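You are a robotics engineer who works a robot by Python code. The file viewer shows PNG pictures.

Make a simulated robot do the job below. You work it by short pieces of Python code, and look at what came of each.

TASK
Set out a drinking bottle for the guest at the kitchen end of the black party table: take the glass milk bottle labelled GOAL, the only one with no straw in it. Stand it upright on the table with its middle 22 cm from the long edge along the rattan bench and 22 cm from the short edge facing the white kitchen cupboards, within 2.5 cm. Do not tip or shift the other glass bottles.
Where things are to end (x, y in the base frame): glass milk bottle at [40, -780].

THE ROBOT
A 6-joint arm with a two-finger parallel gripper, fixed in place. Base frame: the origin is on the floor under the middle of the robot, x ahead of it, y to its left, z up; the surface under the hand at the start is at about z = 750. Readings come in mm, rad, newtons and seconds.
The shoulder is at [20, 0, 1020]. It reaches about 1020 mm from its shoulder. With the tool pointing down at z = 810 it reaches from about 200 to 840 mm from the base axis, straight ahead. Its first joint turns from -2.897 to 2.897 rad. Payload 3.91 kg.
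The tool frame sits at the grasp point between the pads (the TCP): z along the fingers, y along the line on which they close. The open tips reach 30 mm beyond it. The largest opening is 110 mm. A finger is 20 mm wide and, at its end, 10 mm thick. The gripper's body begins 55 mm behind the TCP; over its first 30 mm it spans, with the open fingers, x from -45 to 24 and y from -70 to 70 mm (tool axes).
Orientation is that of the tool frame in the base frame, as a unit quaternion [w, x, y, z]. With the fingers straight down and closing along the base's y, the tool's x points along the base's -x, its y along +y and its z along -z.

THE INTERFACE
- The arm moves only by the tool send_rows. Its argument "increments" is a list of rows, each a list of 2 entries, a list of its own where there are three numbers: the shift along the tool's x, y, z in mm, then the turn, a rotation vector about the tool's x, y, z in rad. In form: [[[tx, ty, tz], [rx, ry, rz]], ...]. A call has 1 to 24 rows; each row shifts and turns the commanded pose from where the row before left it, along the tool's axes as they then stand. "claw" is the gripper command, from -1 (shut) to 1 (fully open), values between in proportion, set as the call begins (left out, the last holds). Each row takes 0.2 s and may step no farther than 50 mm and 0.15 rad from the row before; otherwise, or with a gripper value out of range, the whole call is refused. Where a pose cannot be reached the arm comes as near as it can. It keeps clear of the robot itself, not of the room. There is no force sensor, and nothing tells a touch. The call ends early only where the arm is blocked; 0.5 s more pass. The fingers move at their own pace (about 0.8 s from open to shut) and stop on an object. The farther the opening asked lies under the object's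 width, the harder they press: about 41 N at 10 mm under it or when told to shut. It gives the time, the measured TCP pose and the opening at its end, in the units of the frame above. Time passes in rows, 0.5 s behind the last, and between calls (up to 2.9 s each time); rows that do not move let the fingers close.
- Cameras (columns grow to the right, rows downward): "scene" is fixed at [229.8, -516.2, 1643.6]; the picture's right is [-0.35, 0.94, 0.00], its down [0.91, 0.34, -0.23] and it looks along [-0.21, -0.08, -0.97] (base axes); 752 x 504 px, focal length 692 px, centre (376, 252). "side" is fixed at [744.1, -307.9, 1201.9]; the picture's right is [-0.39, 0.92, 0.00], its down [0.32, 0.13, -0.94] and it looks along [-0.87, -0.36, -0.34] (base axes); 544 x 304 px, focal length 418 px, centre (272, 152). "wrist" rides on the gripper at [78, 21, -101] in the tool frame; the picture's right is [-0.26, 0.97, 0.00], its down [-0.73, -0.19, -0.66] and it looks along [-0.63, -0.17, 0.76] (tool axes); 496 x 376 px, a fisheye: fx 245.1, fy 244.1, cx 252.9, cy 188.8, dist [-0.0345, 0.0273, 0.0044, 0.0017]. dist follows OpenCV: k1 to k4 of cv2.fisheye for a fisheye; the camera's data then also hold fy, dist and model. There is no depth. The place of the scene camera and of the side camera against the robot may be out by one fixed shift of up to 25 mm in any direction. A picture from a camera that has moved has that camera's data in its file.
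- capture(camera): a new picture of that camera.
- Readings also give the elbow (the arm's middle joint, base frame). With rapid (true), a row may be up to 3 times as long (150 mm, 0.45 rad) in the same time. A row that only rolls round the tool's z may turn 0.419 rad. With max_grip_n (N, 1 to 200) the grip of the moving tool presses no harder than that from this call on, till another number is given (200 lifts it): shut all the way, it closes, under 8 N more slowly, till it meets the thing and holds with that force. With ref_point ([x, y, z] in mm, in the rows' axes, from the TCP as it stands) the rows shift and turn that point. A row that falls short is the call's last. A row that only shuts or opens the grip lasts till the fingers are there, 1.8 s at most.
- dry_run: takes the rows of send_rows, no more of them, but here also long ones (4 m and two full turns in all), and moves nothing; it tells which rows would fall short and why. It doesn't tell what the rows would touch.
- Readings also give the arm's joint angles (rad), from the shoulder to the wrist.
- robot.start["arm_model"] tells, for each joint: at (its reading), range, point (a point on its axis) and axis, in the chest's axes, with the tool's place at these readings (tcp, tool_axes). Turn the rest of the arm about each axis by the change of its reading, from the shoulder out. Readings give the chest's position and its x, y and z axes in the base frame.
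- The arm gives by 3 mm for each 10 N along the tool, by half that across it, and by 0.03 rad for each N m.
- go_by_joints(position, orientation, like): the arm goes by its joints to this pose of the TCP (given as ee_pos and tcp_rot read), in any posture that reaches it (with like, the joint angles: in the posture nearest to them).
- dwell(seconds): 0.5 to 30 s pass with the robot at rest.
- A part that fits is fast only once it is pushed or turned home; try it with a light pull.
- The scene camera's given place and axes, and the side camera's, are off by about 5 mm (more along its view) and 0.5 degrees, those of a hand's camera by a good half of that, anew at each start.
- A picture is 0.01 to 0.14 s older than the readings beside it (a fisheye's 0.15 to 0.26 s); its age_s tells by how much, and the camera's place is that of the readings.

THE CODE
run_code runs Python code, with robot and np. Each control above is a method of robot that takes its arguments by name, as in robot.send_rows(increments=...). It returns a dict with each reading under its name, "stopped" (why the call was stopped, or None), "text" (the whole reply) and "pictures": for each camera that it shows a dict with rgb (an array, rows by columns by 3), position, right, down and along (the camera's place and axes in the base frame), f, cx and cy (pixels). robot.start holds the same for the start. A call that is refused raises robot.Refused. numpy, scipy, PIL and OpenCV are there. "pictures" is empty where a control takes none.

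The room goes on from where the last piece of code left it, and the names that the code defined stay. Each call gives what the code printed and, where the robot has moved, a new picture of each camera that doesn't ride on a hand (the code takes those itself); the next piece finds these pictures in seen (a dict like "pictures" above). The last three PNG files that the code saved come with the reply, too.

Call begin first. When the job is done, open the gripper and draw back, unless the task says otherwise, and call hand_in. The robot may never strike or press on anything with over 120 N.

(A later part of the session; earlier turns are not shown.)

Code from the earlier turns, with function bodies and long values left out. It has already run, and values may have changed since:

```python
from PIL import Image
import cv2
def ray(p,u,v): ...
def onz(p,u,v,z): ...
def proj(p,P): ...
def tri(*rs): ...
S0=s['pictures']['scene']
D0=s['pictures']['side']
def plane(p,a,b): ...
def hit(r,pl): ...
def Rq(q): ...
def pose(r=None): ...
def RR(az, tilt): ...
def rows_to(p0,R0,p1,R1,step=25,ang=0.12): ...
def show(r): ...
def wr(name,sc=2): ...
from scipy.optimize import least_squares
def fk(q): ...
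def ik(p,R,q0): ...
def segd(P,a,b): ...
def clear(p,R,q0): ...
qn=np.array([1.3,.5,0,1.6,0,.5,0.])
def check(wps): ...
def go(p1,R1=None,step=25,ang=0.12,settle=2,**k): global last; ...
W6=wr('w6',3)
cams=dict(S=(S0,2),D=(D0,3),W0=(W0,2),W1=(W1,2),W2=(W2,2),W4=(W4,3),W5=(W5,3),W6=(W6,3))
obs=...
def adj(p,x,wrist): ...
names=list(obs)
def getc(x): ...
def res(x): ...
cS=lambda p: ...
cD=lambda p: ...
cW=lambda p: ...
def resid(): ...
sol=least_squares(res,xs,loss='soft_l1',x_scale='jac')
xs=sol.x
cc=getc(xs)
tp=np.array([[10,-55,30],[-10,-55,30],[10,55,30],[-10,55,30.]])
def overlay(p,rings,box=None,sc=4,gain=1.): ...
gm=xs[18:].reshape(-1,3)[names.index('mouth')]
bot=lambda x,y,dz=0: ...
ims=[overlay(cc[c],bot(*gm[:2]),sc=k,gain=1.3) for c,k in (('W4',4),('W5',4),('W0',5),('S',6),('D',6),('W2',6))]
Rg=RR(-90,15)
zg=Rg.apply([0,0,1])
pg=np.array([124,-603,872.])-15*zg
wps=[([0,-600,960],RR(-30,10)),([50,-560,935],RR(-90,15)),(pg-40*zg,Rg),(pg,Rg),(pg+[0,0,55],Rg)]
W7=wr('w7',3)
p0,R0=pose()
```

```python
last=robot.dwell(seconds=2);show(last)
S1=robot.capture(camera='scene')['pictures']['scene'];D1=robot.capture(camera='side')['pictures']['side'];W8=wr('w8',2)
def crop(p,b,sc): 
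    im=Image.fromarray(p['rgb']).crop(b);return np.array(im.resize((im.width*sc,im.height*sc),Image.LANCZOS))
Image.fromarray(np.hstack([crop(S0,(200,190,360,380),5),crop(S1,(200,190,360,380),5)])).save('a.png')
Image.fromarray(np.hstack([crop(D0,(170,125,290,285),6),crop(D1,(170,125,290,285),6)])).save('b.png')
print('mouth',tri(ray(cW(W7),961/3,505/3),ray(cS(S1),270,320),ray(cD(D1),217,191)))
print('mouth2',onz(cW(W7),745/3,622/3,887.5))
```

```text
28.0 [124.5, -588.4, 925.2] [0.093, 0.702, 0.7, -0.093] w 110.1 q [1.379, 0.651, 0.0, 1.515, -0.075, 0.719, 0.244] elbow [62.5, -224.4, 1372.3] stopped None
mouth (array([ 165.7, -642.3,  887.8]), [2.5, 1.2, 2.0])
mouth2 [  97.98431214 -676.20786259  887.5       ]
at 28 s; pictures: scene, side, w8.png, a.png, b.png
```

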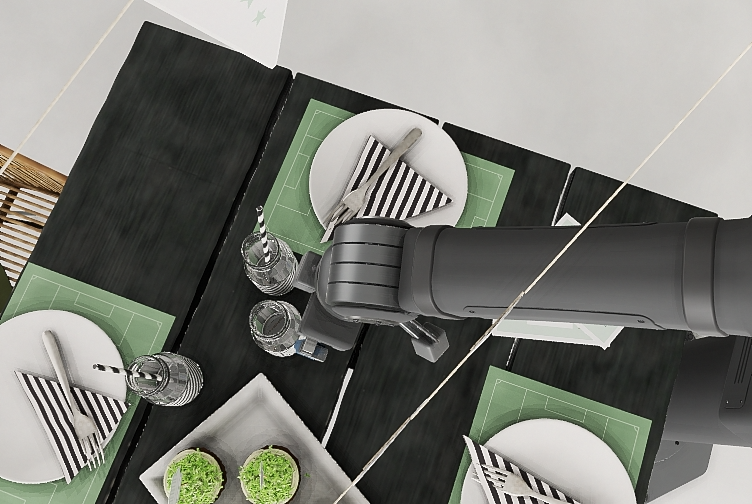

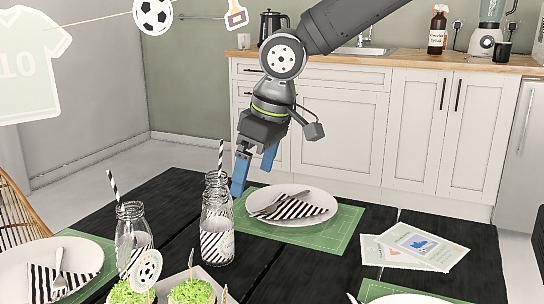

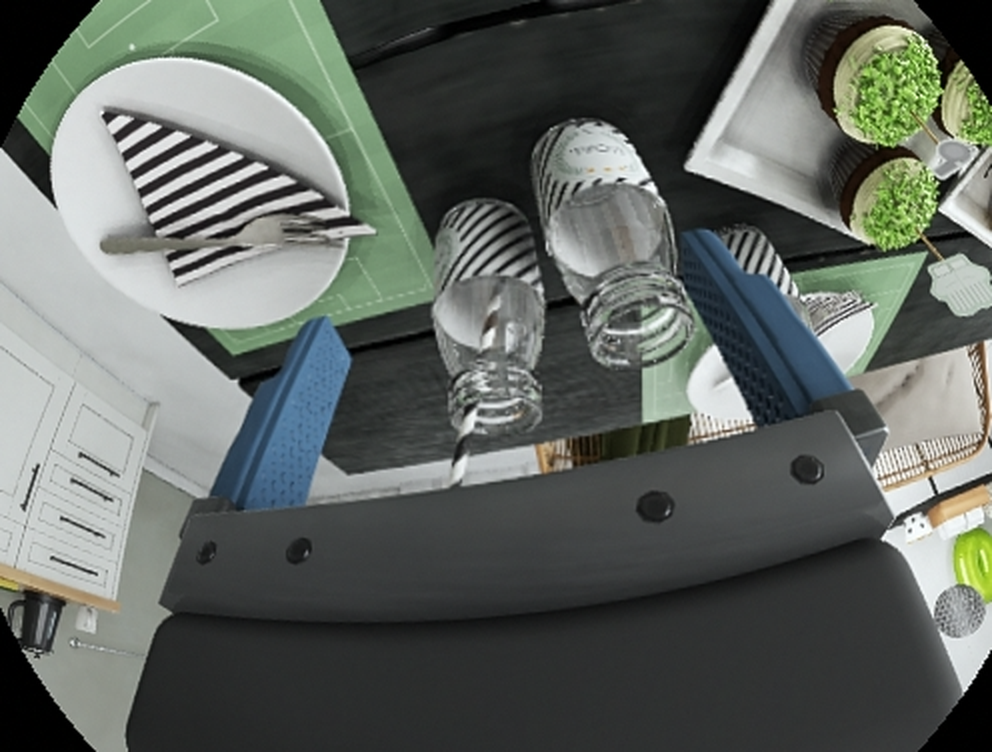

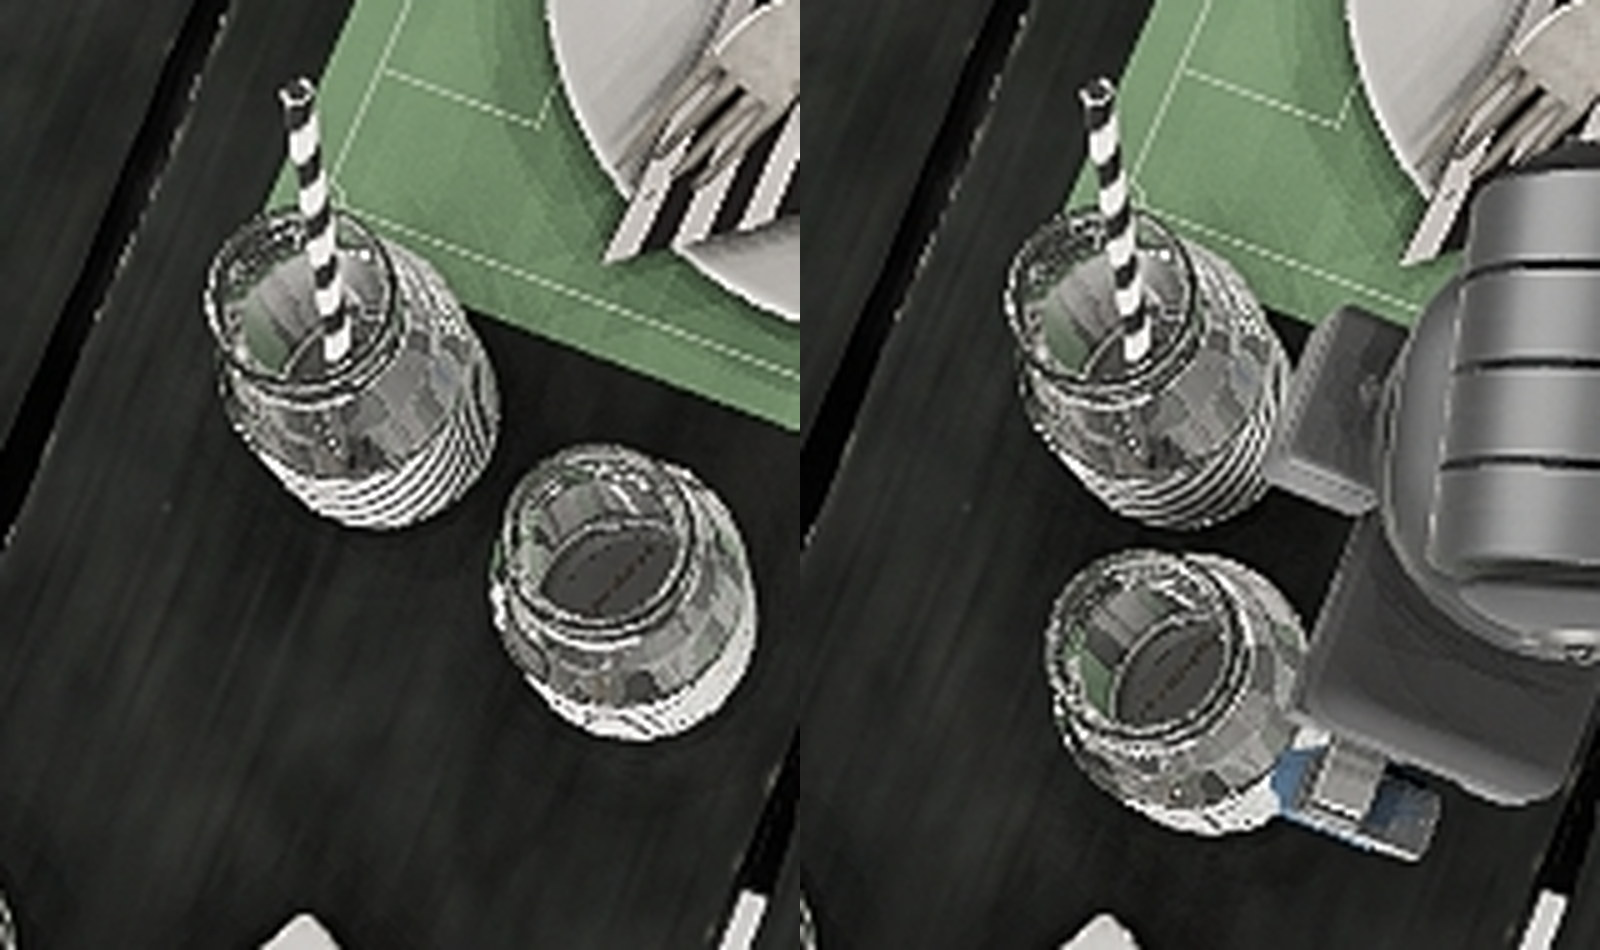

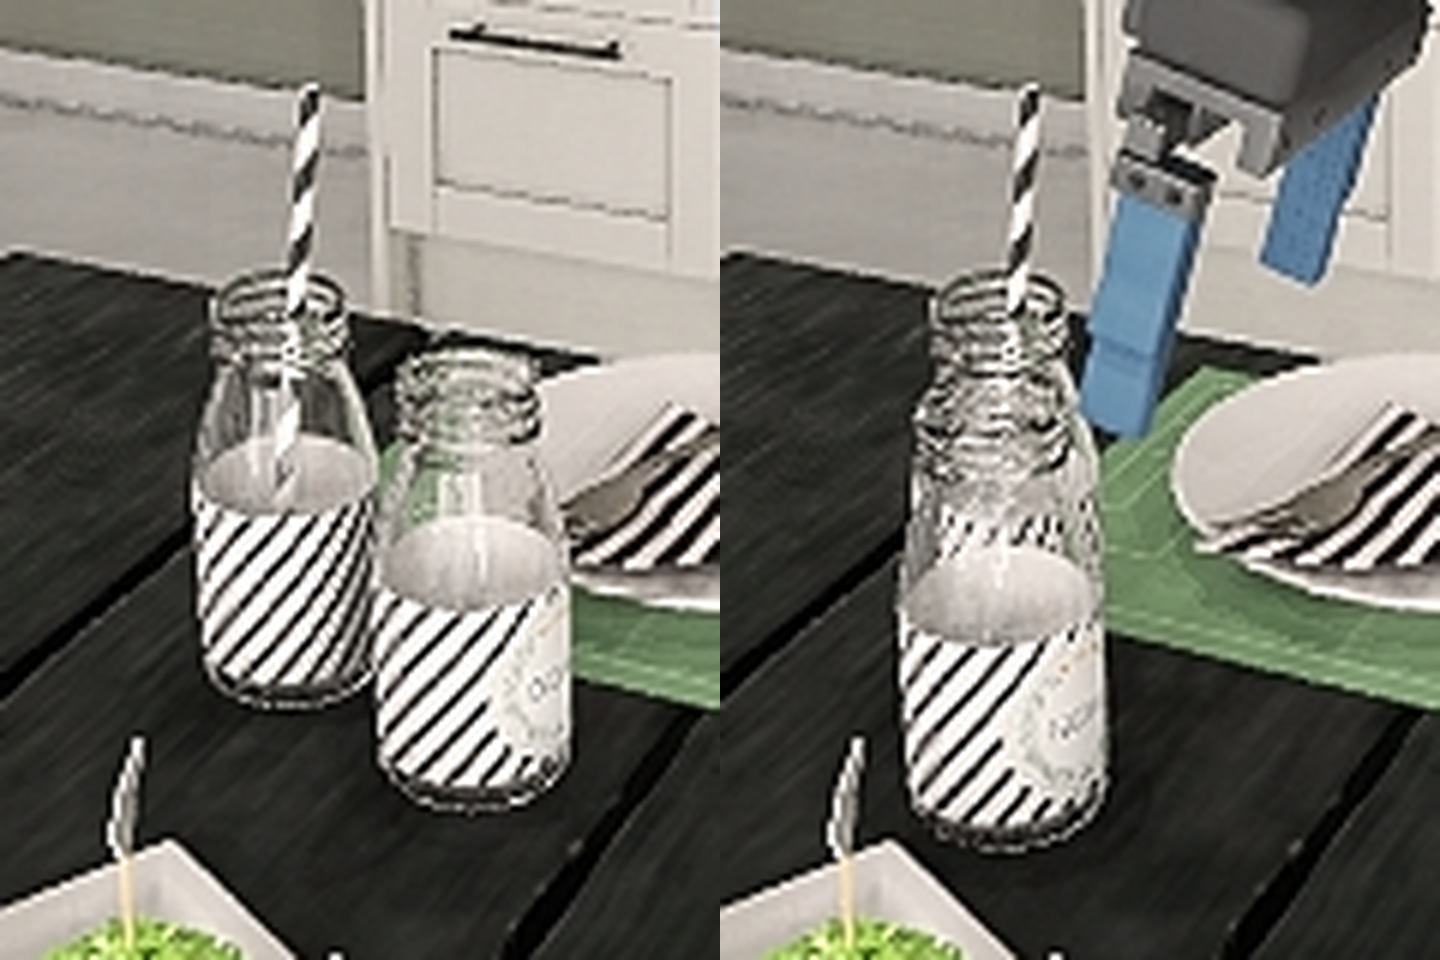

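```python
m_old=onz(cS(S0),200+598/5,190+535/5,887.4);m_new=onz(cS(S1),200+346/5,190+642/5,887.4)
print(m_old,m_new,m_new-m_old+gm)
print(tri(ray(cS(S1),200+346/5,190+642/5),ray(cD(D1),170+270/6,125+403/6)))
bn=(m_new-m_old+gm)[:2]
for az in (-100,-115,-130):
    R=RR(az,15);z=R.apply([0,0,1]);p=np.r_[bn,872]-15*z
    print(az,[round(clear(p+[0,0,dz],R,qn)[2]) for dz in (0,20,65)])
Rg=RR(-110,15);zg=Rg.apply([0,0,1]);pg=np.r_[bn,872.]-15*zg;print(pg)
wps=[([124,-583,962],RR(-90,15)),(pg-72*zg,Rg)]
check(wps)
go(*wps[0],step=10)
go(*wps[1],step=10,ang=.06,claw=0.5)
W9=wr('w9',3)
Image.fromarray(np.hstack([overlay(W9,bot(*bn),sc=4,box=350),overlay(cW(W9),bot(*bn),sc=4,box=350)])).save('a.png')
```

```text
[ 123.85958019 -602.17659367  887.4       ] [ 164.81753287 -645.00592926  887.4       ] [ 164.72276855 -646.57009872  887.42338076]
(array([ 165.1, -645.8,  886.8]), [0.8, 0.8])
-100 [96, 87, 64]
-115 [94, 84, 62]
-130 [92, 83, 60]
[ 166.05058846 -642.92194351  886.48888739]
[ 124. -583.  962.] min clear 86 err 0.0 min j6 0.73 q [ 1.38  0.59  0.    1.5  -0.07  0.79  0.24]
[ 172.42412399 -625.41079855  956.03554689] min clear 61 err 0.0 min j6 0.8 q [ 1.28  0.72  0.    1.31 -0.2   0.92  0.74]
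29.3 [122.5, -584.1, 961.9] [0.093, 0.702, 0.7, -0.093] w 110.1 q [1.379, 0.592, 0.0, 1.501, -0.07, 0.792, 0.237] elbow [57.6, -206.5, 1387.8] stopped None
31.2 [173.9, -625.4, 955.2] [0.073, 0.81, 0.572, -0.106] w 83.3 q [1.279, 0.719, 0.0, 1.302, -0.194, 0.92, 0.733] elbow [92.8, -242.5, 1356.8] stopped None
at 31 s; pictures: scene, side, w9.png, a.png
```

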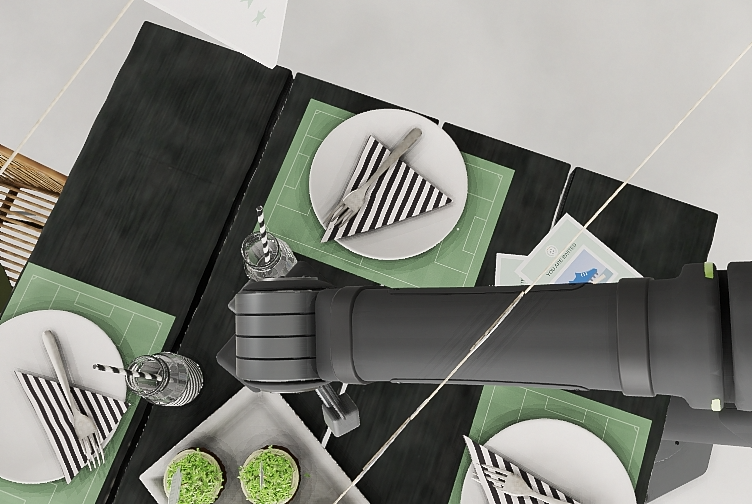

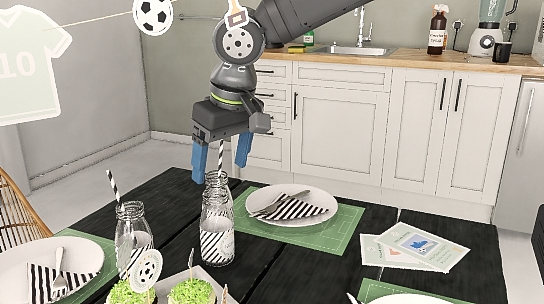

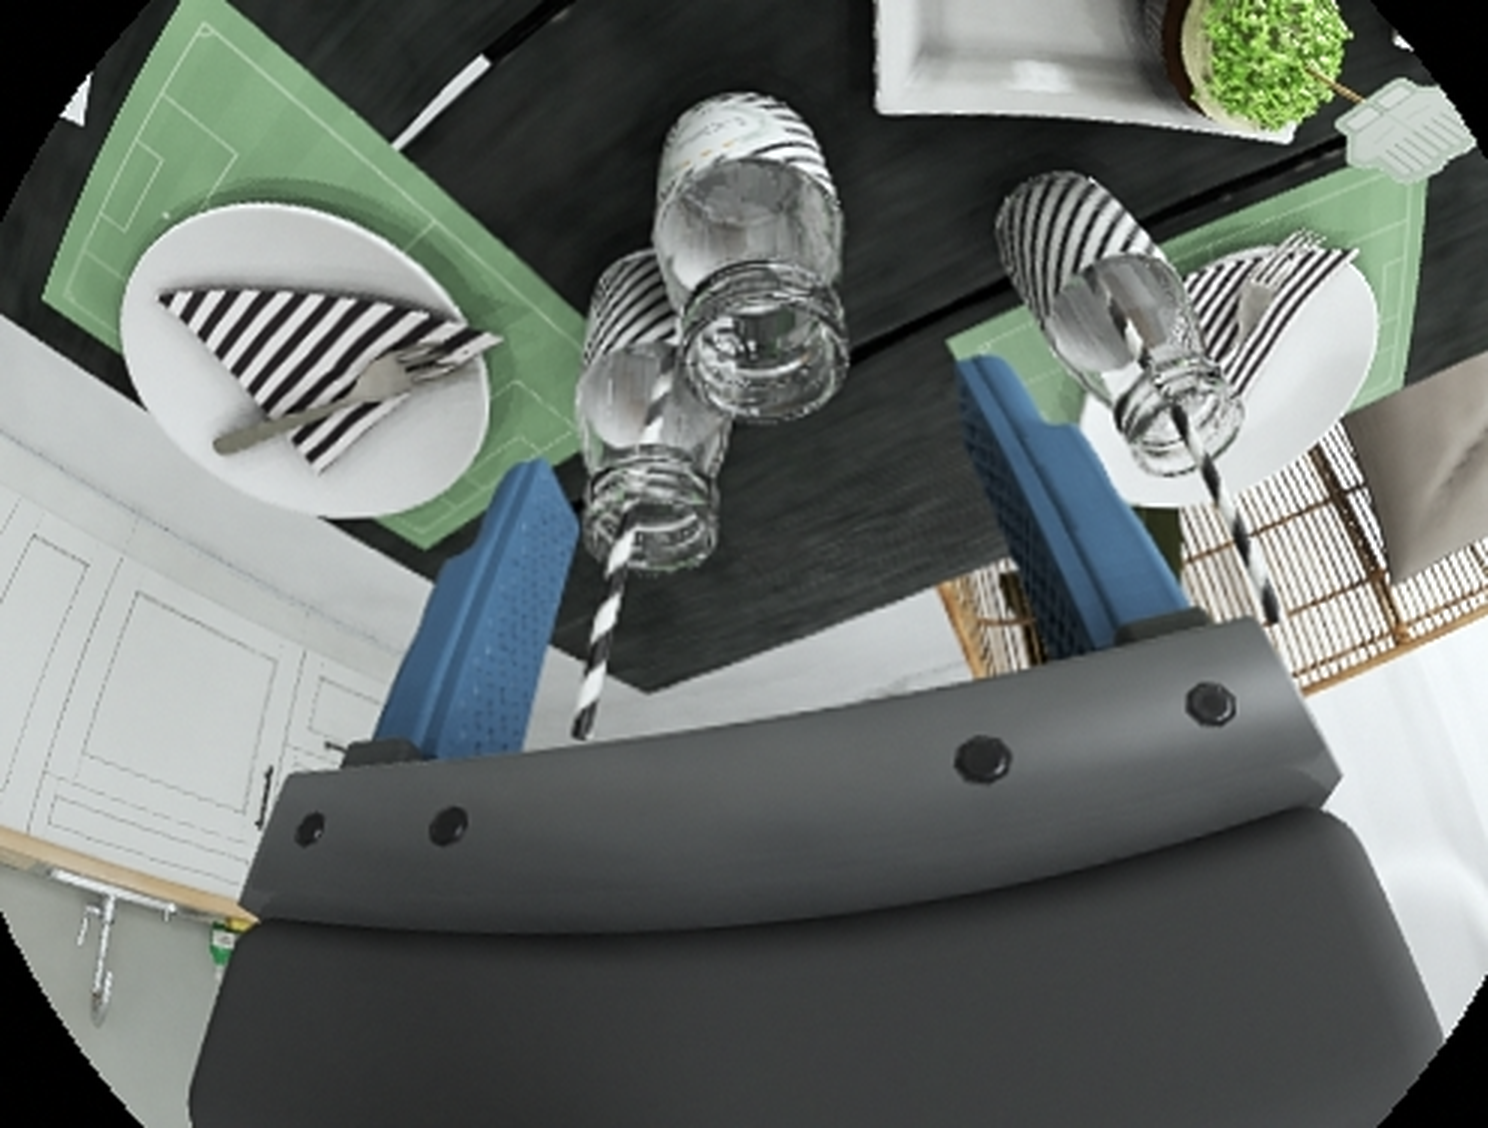

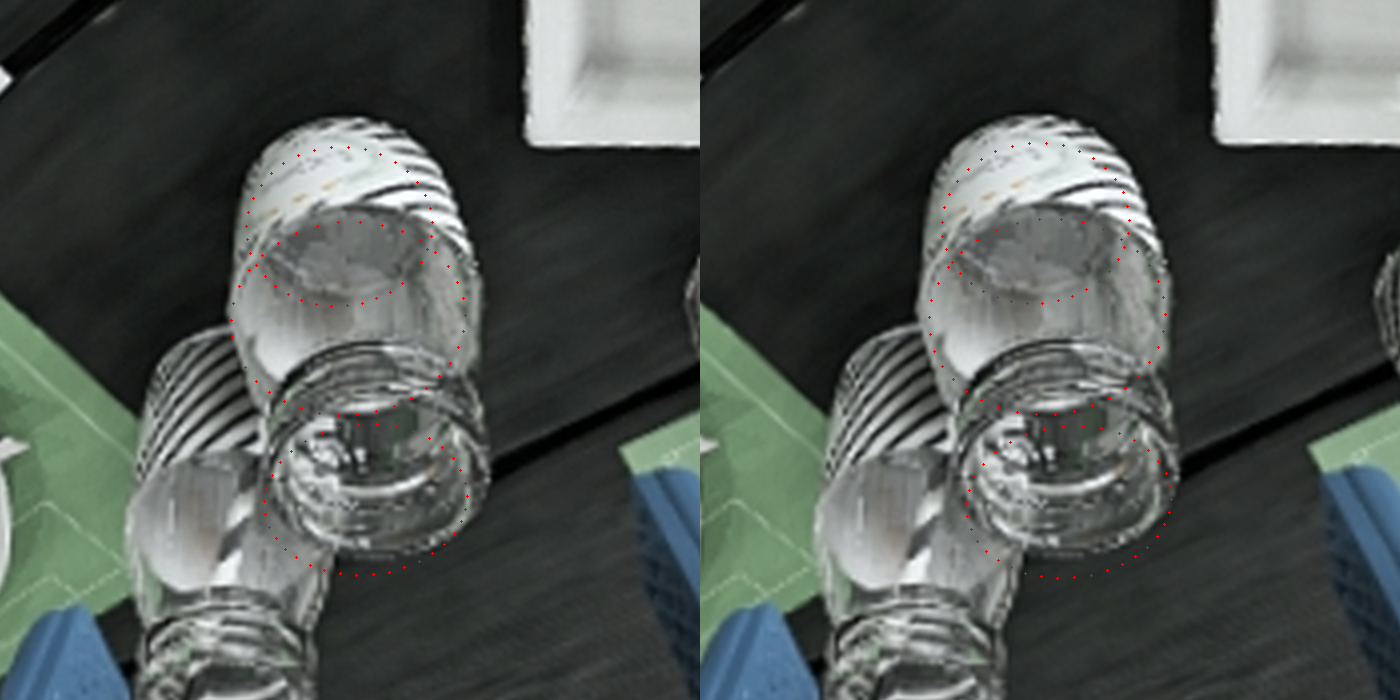

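```python
D2=seen['side']
Image.fromarray(crop(D2,(170,90,290,280),6)).save('b.png')
pD1=np.array([124.5,-588.4,925.2]);RD1=Rq([0.093,0.702,0.7,-0.093])
tt=np.array([[-10,65,30],[10,65,30],[-10,-55,30],[10,-55,30.]])
print((proj(cD(D1),RD1.apply(tt)+pD1)-[170,125])*6,'obs (362,415),(423,437),(541,262),(596,285)')
cams.update(W8=(W8,2),W9=(W9,3),S1=(S1,1),D1=(D1,1))
obs['matNW']['W9']=(43,299);obs['matSW'].update(W9=(425,549),W8=(234,355))
obs['mat3a'].update(W9=(946,341),W8=(643,358));obs['mat3a'].pop('W8')
obs['corner'].update(W9=(650,694),W8=(347,474))
obs['napk'].update(W9=(502,340),W8=(377,232));obs['napk2'].update(W9=(158,298),W8=(101,108))
obs['tray'].update(W9=(877,112),W8=(685,168))
obs['mouth2'].update(W9=(652,534),W8=(496,414));obs['straw']['W9']=(583,737)
obs['mouthN']=dict(W9=(768,362),W8=(641,336),S1=(200+346/5,190+642/5),D1=(170+270/6,125+403/6))
names=list(obs)
def getc(x): return {c:adj(p,x[0:6] if c[0]=='S' else x[6:12] if c[0]=='D' else x[12:18],c[0]=='W') for c,(p,_) in cams.items()}
sol=least_squares(res,np.r_[xs,bn,887],loss='soft_l1',x_scale='jac');xs=sol.x;cc=getc(xs)
print(xs[:18].reshape(3,6).round(4),np.sqrt(np.mean(res(xs)**2)));resid()
print((proj(cD(D1),RD1.apply(tt)+pD1)-[170,125])*6)
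```

```text
[[350.51819061 422.31520903]
 [413.18414931 451.73905445]
 [536.01901044 272.12125262]
 [591.75159573 296.622369  ]] obs (362,415),(423,437),(541,262),(596,285)
[[-6.05680e+00  1.62881e+01 -4.97780e+00 -4.00000e-04  2.30000e-03
   6.30000e-03]
 [-7.79240e+00  1.74821e+01 -7.25400e-01  8.10000e-03 -9.60000e-03
  -6.20000e-03]
 [-7.02500e-01  3.73910e+00  2.57400e+00  1.30000e-03  8.70000e-03
  -1.00000e-03]] 1.6287932430909173
matNE [  67.3 -437.2  755.3] {'S': (0.7, 0.2), 'D': (-0.1, -0.1), 'W1': (0.5, 0.4), 'W2': (-0.7, 0.1), 'W5': (-0.2, 0.5), 'W6': (-0.5, -0.4)}
matNW [-141.2 -436.2  756.3] {'S': (-0.3, -0.5), 'D': (0.1, 0.1), 'W2': (0.8, 0.2), 'W4': (0.1, -8.7), 'W9': (-0.0, 0.4)}
matSE [  64.4 -732.8  758.6] {'W4': (-1.1, -1.6), 'W5': (-0.3, 1.4), 'W6': (0.4, -0.3), 'W0': (-0.0, 3.6)}
matSW [-144.3 -731.1  755.5] {'S': (0.3, -0.1), 'W4': (-1.8, -4.7), 'W5': (0.1, 0.6), 'W9': (0.1, 0.4), 'W8': (0.7, 0.3)}
mat2 [ 117.  -385.1  754.3] {'S': (0.1, -0.2), 'D': (-0.5, -0.0), 'W0': (0.5, -0.8), 'W1': (0.6, 0.0), 'W2': (-0.0, -0.2), 'W5': (0.1, 0.4), 'W6': (-0.1, -0.1)}
mat3a [ 198.5 -783.   755.3] {'S': (-0.2, 0.2), 'W0': (0.2, -0.5), 'W6': (0.2, -0.2), 'W2': (0.4, 0.1), 'W9': (-0.1, 0.4)}
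mat3b [ 199.5 -991.6  754.6] {'S': (0.1, -0.2), 'D': (-0.4, -0.2), 'W0': (0.1, 0.4), 'W6': (0.4, -0.4)}
corner [-173.8 -997.1  754. ] {'S': (0.2, -0.1), 'D': (-0.8, 0.2), 'W6': (0.2, -0.5), 'W2': (0.5, -0.4), 'W9': (-0.4, 0.3), 'W8': (1.6, 0.8)}
napk [  48.3 -639.   785.5] {'S': (-0.6, -0.1), 'W4': (-0.9, -4.7), 'W5': (0.3, 0.8), 'W0': (0.3, -0.6), 'W9': (-0.4, 0.0), 'W8': (0.6, 0.6)}
napk2 [ -64.3 -500.4  775.7] {'S': (-0.4, 1.1), 'W4': (-1.4, -4.2), 'W6': (-0.3, 0.2), 'D': (1.2, -1.2), 'W9': (-0.3, -0.0), 'W8': (1.7, 2.9)}
mouth [ 127.3 -601.9  891.1] {'S': (1.7, -0.2), 'D': (-0.3, 0.1), 'W0': (-0.9, -0.4), 'W4': (1.5, -2.9), 'W5': (-1.1, 1.4)}
mouth2 [ 100.9 -682.   890.3] {'S': (0.8, -0.4), 'D': (0.2, 1.3), 'W0': (-0.5, 0.3), 'W5': (0.4, 0.6), 'W6': (-0.8, -1.4), 'W9': (-0.5, 0.0), 'W8': (1.6, 0.2)}
straw [  70.4 -685.1  951.8] {'S': (-0.3, 0.9), 'D': (0.2, -0.3), 'W5': (-0.5, 0.3), 'W2': (-0.2, -0.2), 'W9': (-0.6, -0.2)}
tray [ 226.1 -649.2  775.8] {'S': (-0.0, 0.1), 'D': (0.8, -0.1), 'W0': (1.2, -1.0), 'W2': (-0.5, -0.8), 'W9': (0.6, 0.5), 'W8': (0.3, 0.4)}
mouthN [ 168.8 -644.7  889.7] {'W9': (-1.9, 0.1), 'W8': (0.6, -0.1), 'S1': (-1.1, -0.1), 'D1': (0.1, 0.3)}
[[351.25846445 427.80768519]
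 [413.61522466 457.52938937]
 [536.84010717 277.32177389]
 [592.32653104 302.09691892]]
at 31 s; pictures: b.png
```

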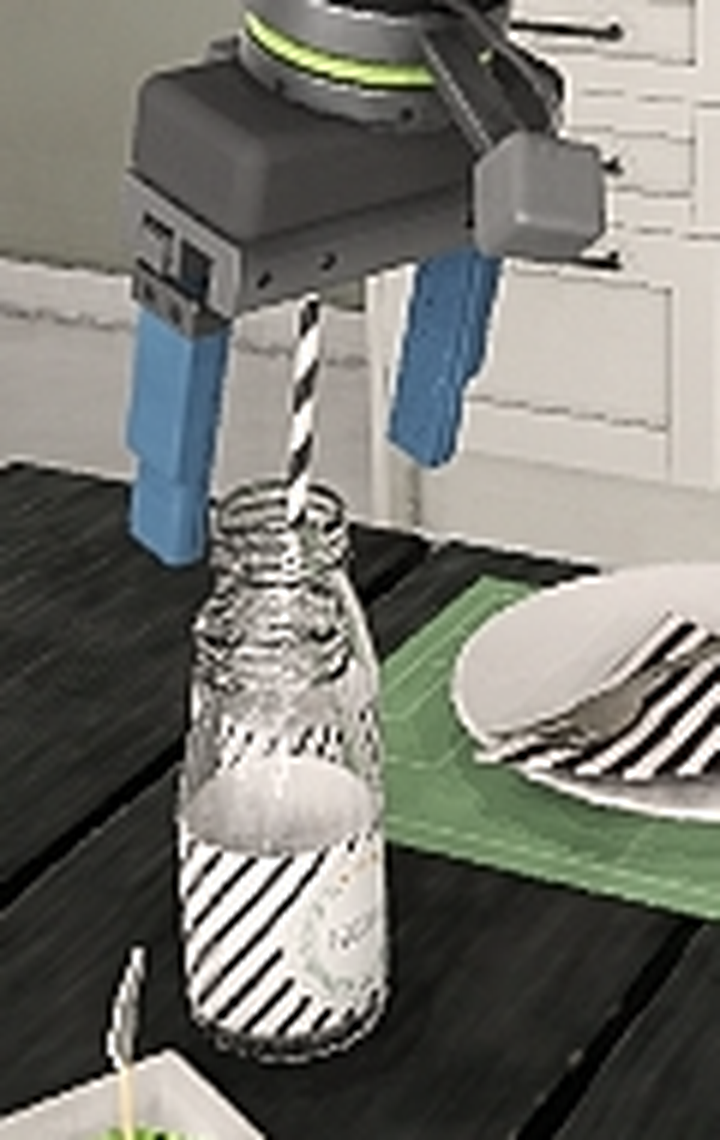

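```python
bn=np.array([167.,-644]);pg=np.r_[bn,873.]-15*zg;print(pg)
go(pg-35*zg,Rg,step=6)
go(pg,Rg,step=5)
W10=wr('w10',3);D3=robot.capture(camera='side')['pictures']['side']
Image.fromarray(crop(D3,(170,110,290,280),6)).save('b.png')
Image.fromarray(np.hstack([overlay(W10,bot(*bn,2),sc=4,box=350),overlay(cW(W10),bot(*bn,2),sc=4,box=350)])).save('a.png')
```

```text
[ 168.3278199  -640.3518448   887.48888739]
32.9 [173.2, -632.8, 921.7] [0.074, 0.812, 0.569, -0.107] w 83.3 q [1.285, 0.775, 0.0, 1.306, -0.204, 0.862, 0.752] elbow [97.9, -259.5, 1342.1] stopped None
35.0 [167.0, -639.2, 888.1] [0.077, 0.812, 0.568, -0.108] w 83.3 q [1.299, 0.831, 0.0, 1.302, -0.211, 0.799, 0.754] elbow [99.6, -279.0, 1326.2] stopped None
at 35 s; pictures: scene, side, w10.png, b.png, a.png
```

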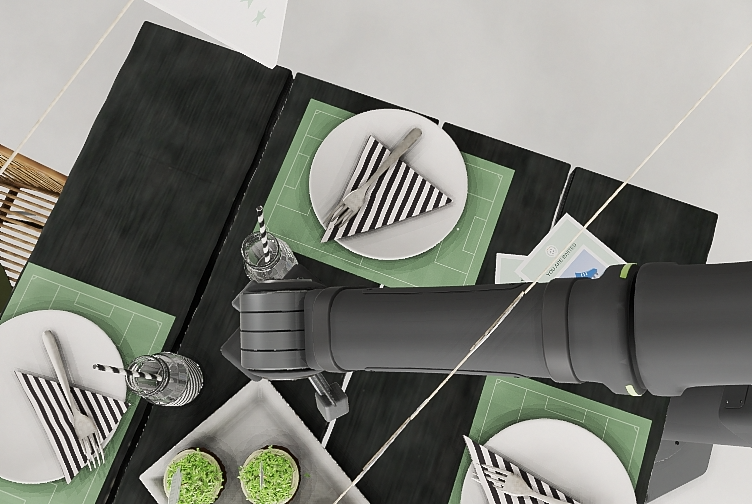

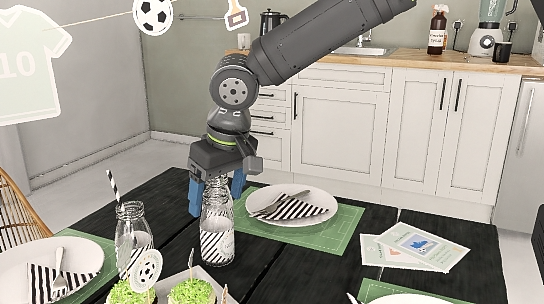

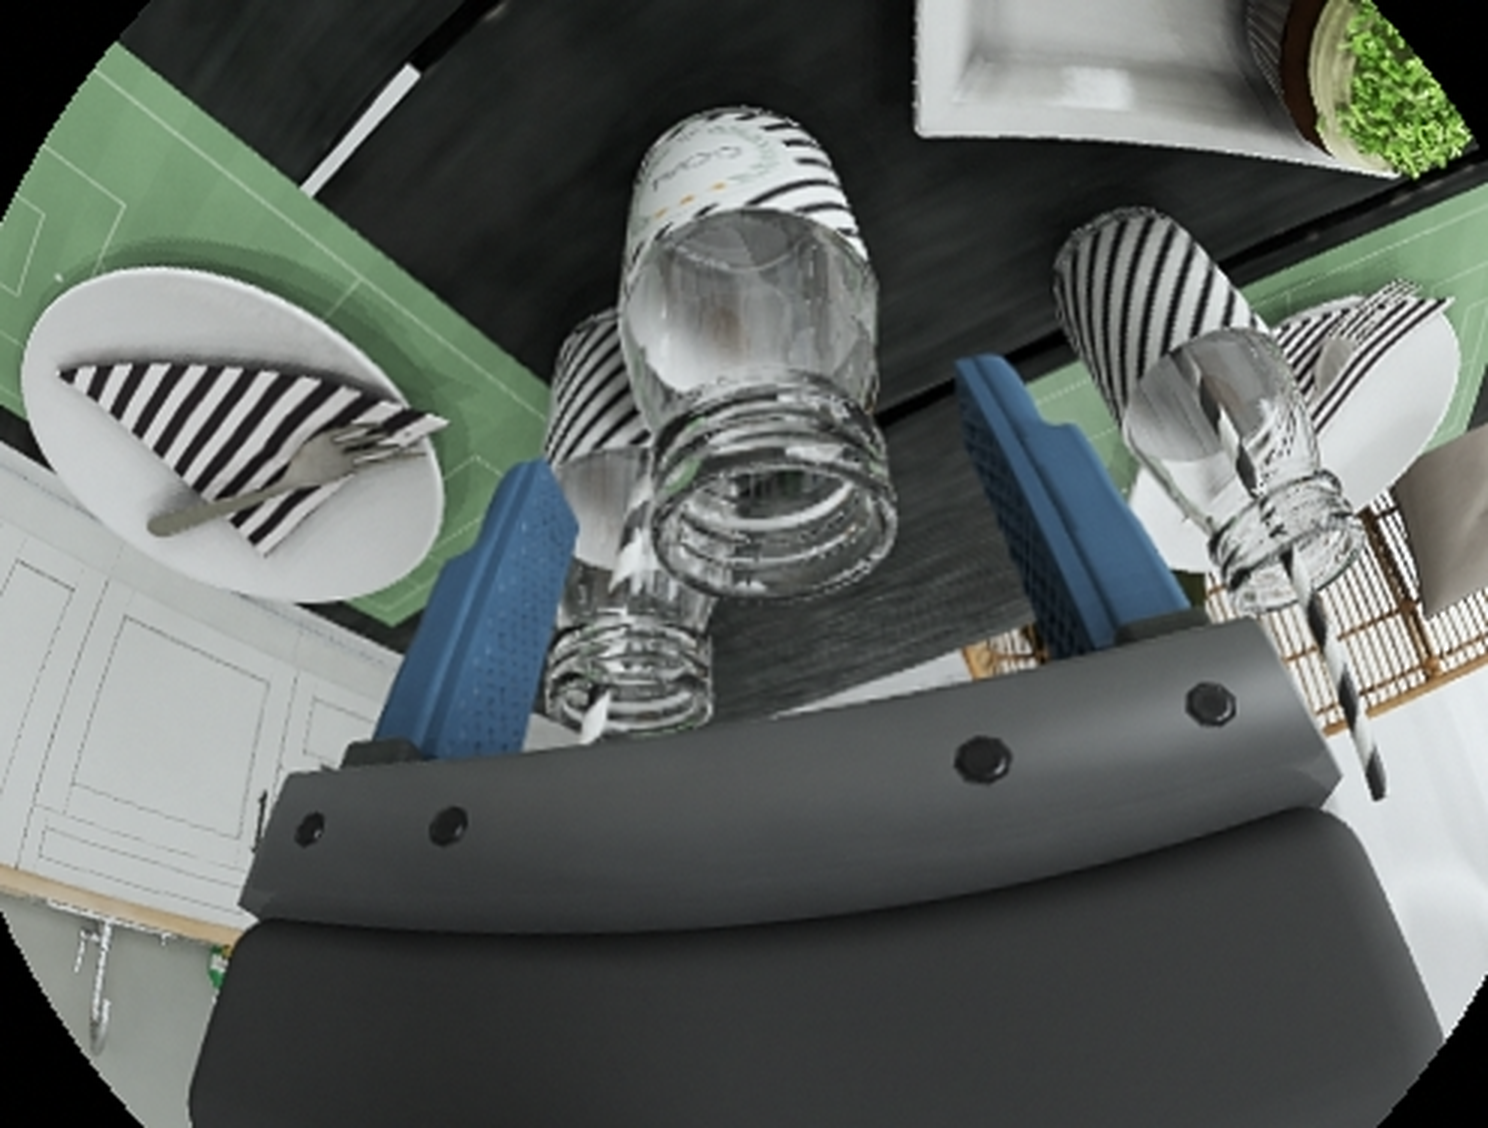

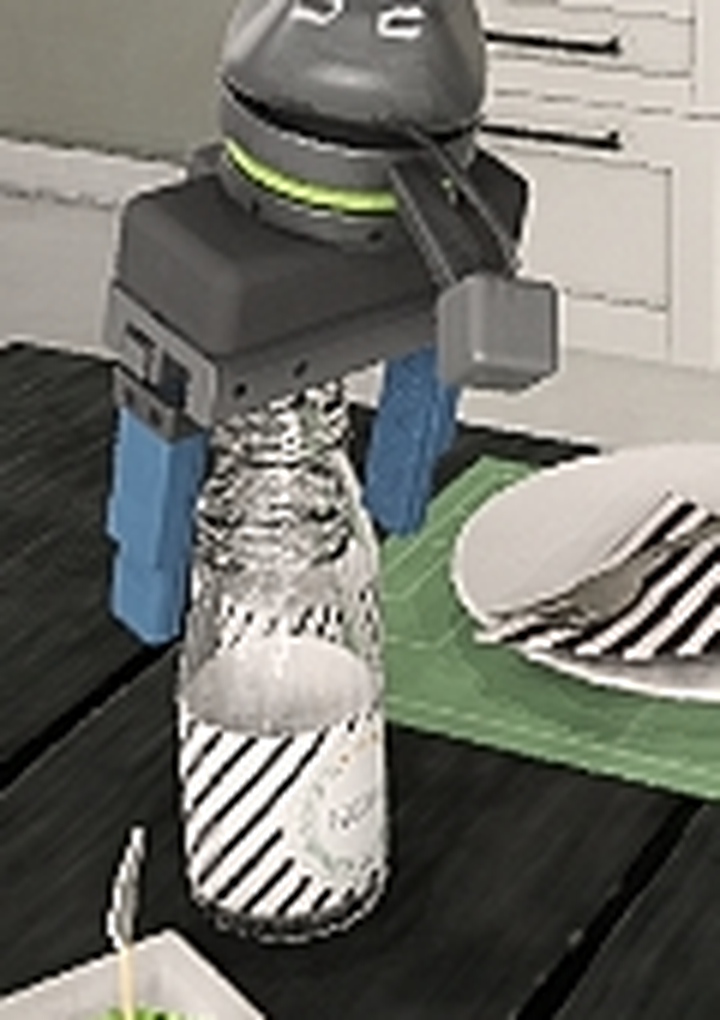

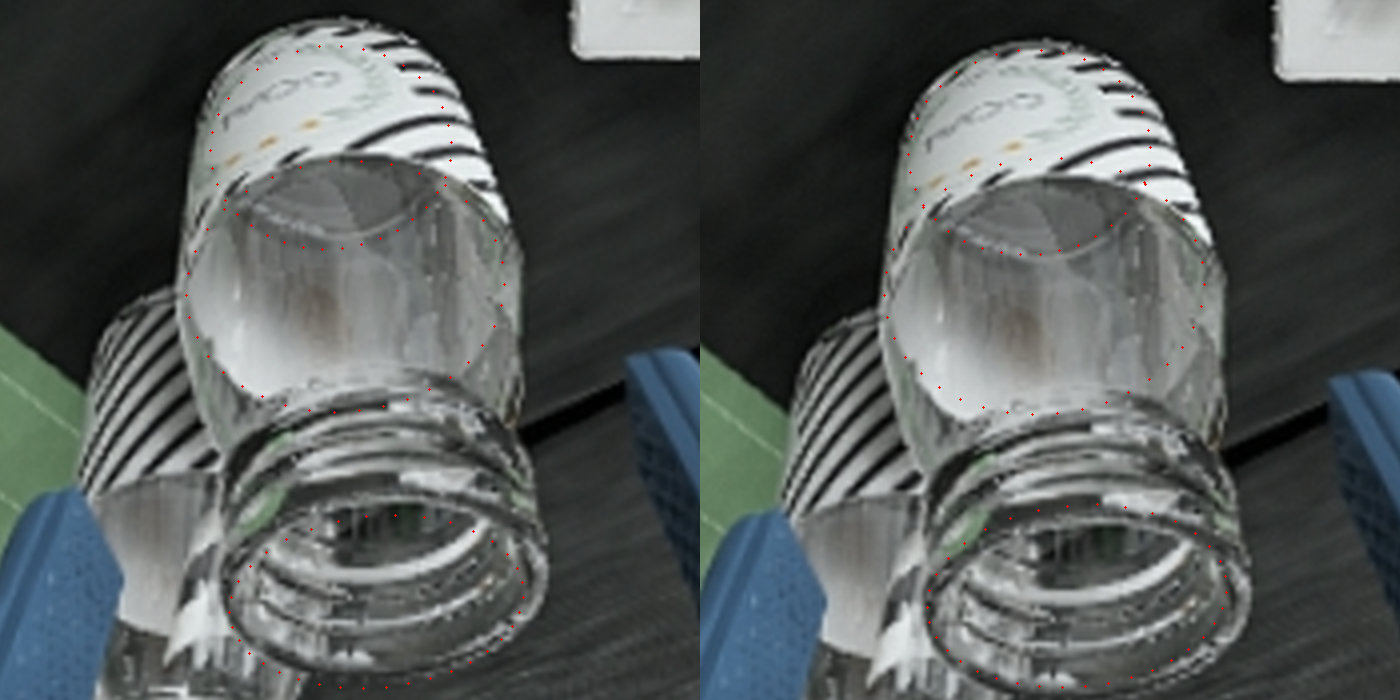

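```python
Z=[[0,0,0],[0,0,0]]
last=robot.send_rows(increments=[[[0.5,2,1],[0,0,0]],Z,Z]);show(last)
last=robot.send_rows(increments=[Z],claw=-0.05,max_grip_n=25);show(last)
last=robot.send_rows(increments=[Z],claw=-1,max_grip_n=25);show(last)
last=robot.dwell(seconds=1);show(last)
p_grip,R_grip=pose()
W11=wr('w11',2);D4=robot.capture(camera='side')['pictures']['side']
Image.fromarray(crop(D4,(170,110,290,280),6)).save('b.png')
```

```text
35.7 [167.9, -640.3, 887.8] [0.077, 0.812, 0.568, -0.108] w 83.3 q [1.297, 0.834, 0.0, 1.3, -0.211, 0.798, 0.756] elbow [98.9, -278.1, 1324.2] stopped None
37.1 [167.9, -640.3, 887.8] [0.077, 0.812, 0.568, -0.108] w 53.0 q [1.297, 0.834, 0.0, 1.3, -0.211, 0.798, 0.756] elbow [98.9, -278.1, 1324.2] stopped None
37.9 [168.0, -640.4, 887.9] [0.078, 0.812, 0.568, -0.108] w 43.0 q [1.297, 0.834, 0.0, 1.3, -0.211, 0.798, 0.756] elbow [98.9, -278.1, 1324.2] stopped None
38.9 [168.0, -640.4, 887.9] [0.077, 0.812, 0.569, -0.107] w 43.0 q [1.297, 0.834, 0.0, 1.3, -0.211, 0.799, 0.756] elbow [98.9, -278.1, 1324.2] stopped None
at 39 s; pictures: scene, side, w11.png, b.png
```

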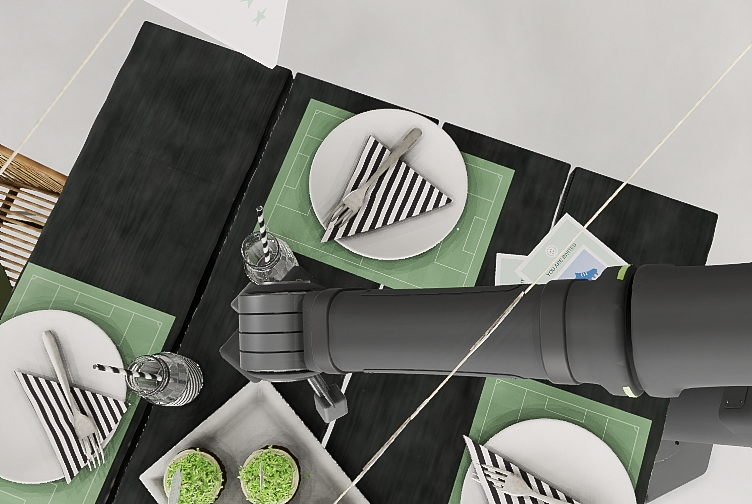

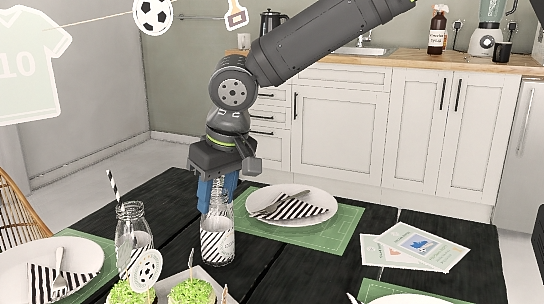

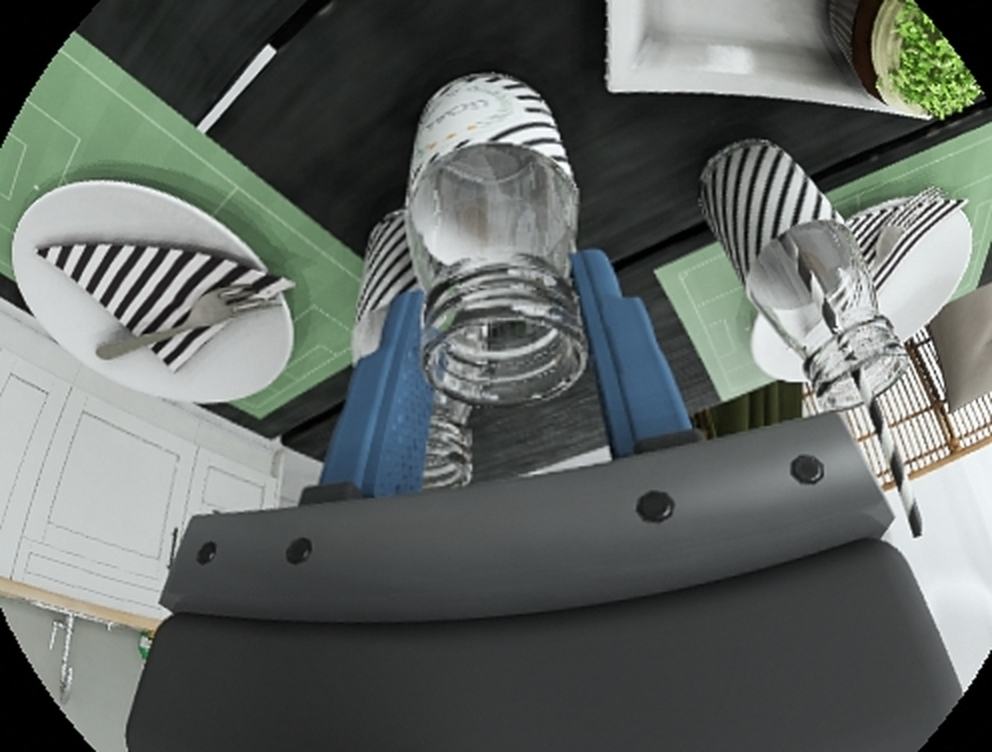

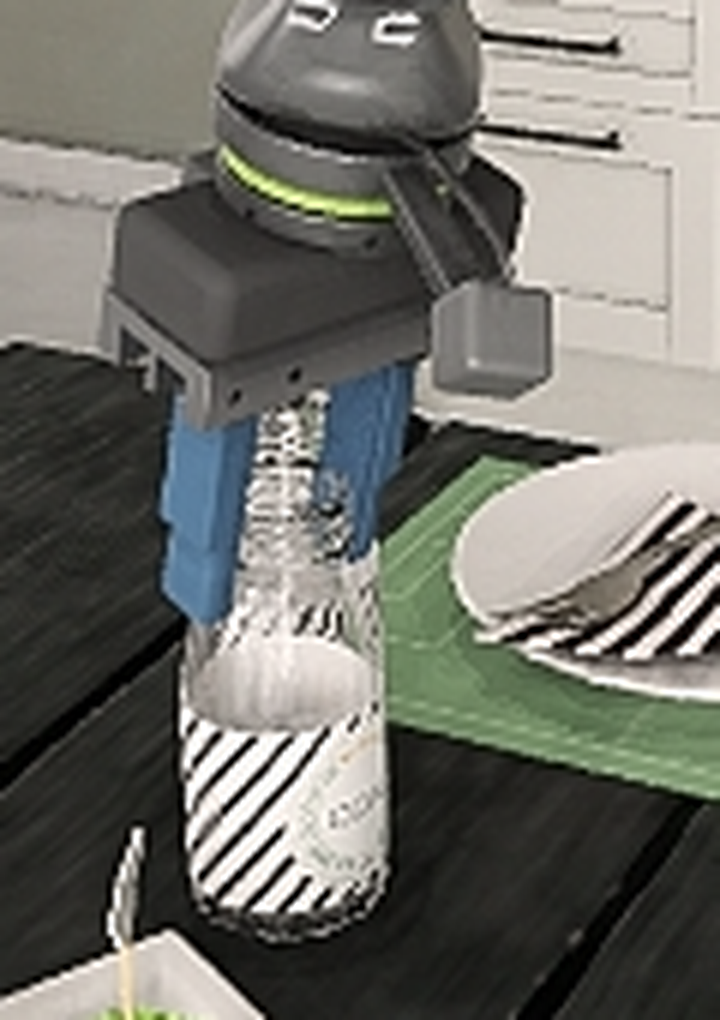

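```python
wps=[(p_grip+[0,6,20],R_grip),(p_grip+[-12,60,35],R_grip)]
check(wps)
go(*wps[0],step=4);go(*wps[1],step=8)
W12=wr('w12',2);D5=robot.capture(camera='side')['pictures']['side']
Image.fromarray(crop(D5,(170,100,310,280),6)).save('b.png')
Image.fromarray(np.hstack([crop(W11,(180,20,320,220),4),crop(W12,(180,20,320,220),4)])).save('a.png')
```

```text
[ 168.  -634.4  907.9] min clear 86 err 0.0 min j6 0.8 q [ 1.29  0.79  0.    1.31 -0.21  0.83  0.75]
[ 156.  -580.4  922.9] min clear 86 err 0.0 min j6 0.77 q [ 1.29  0.67  0.    1.49 -0.22  0.77  0.77]
40.6 [169.0, -635.6, 907.7] [0.077, 0.812, 0.569, -0.107] w 43.0 q [1.293, 0.796, 0.0, 1.311, -0.206, 0.826, 0.752] elbow [94.9, -268.9, 1335.5] stopped None
42.7 [154.2, -579.3, 921.1] [0.078, 0.811, 0.57, -0.107] w 43.0 q [1.29, 0.667, 0.0, 1.499, -0.22, 0.768, 0.773] elbow [82.6, -227.9, 1367.4] stopped None
at 43 s; pictures: scene, side, w12.png, b.png, a.png
```

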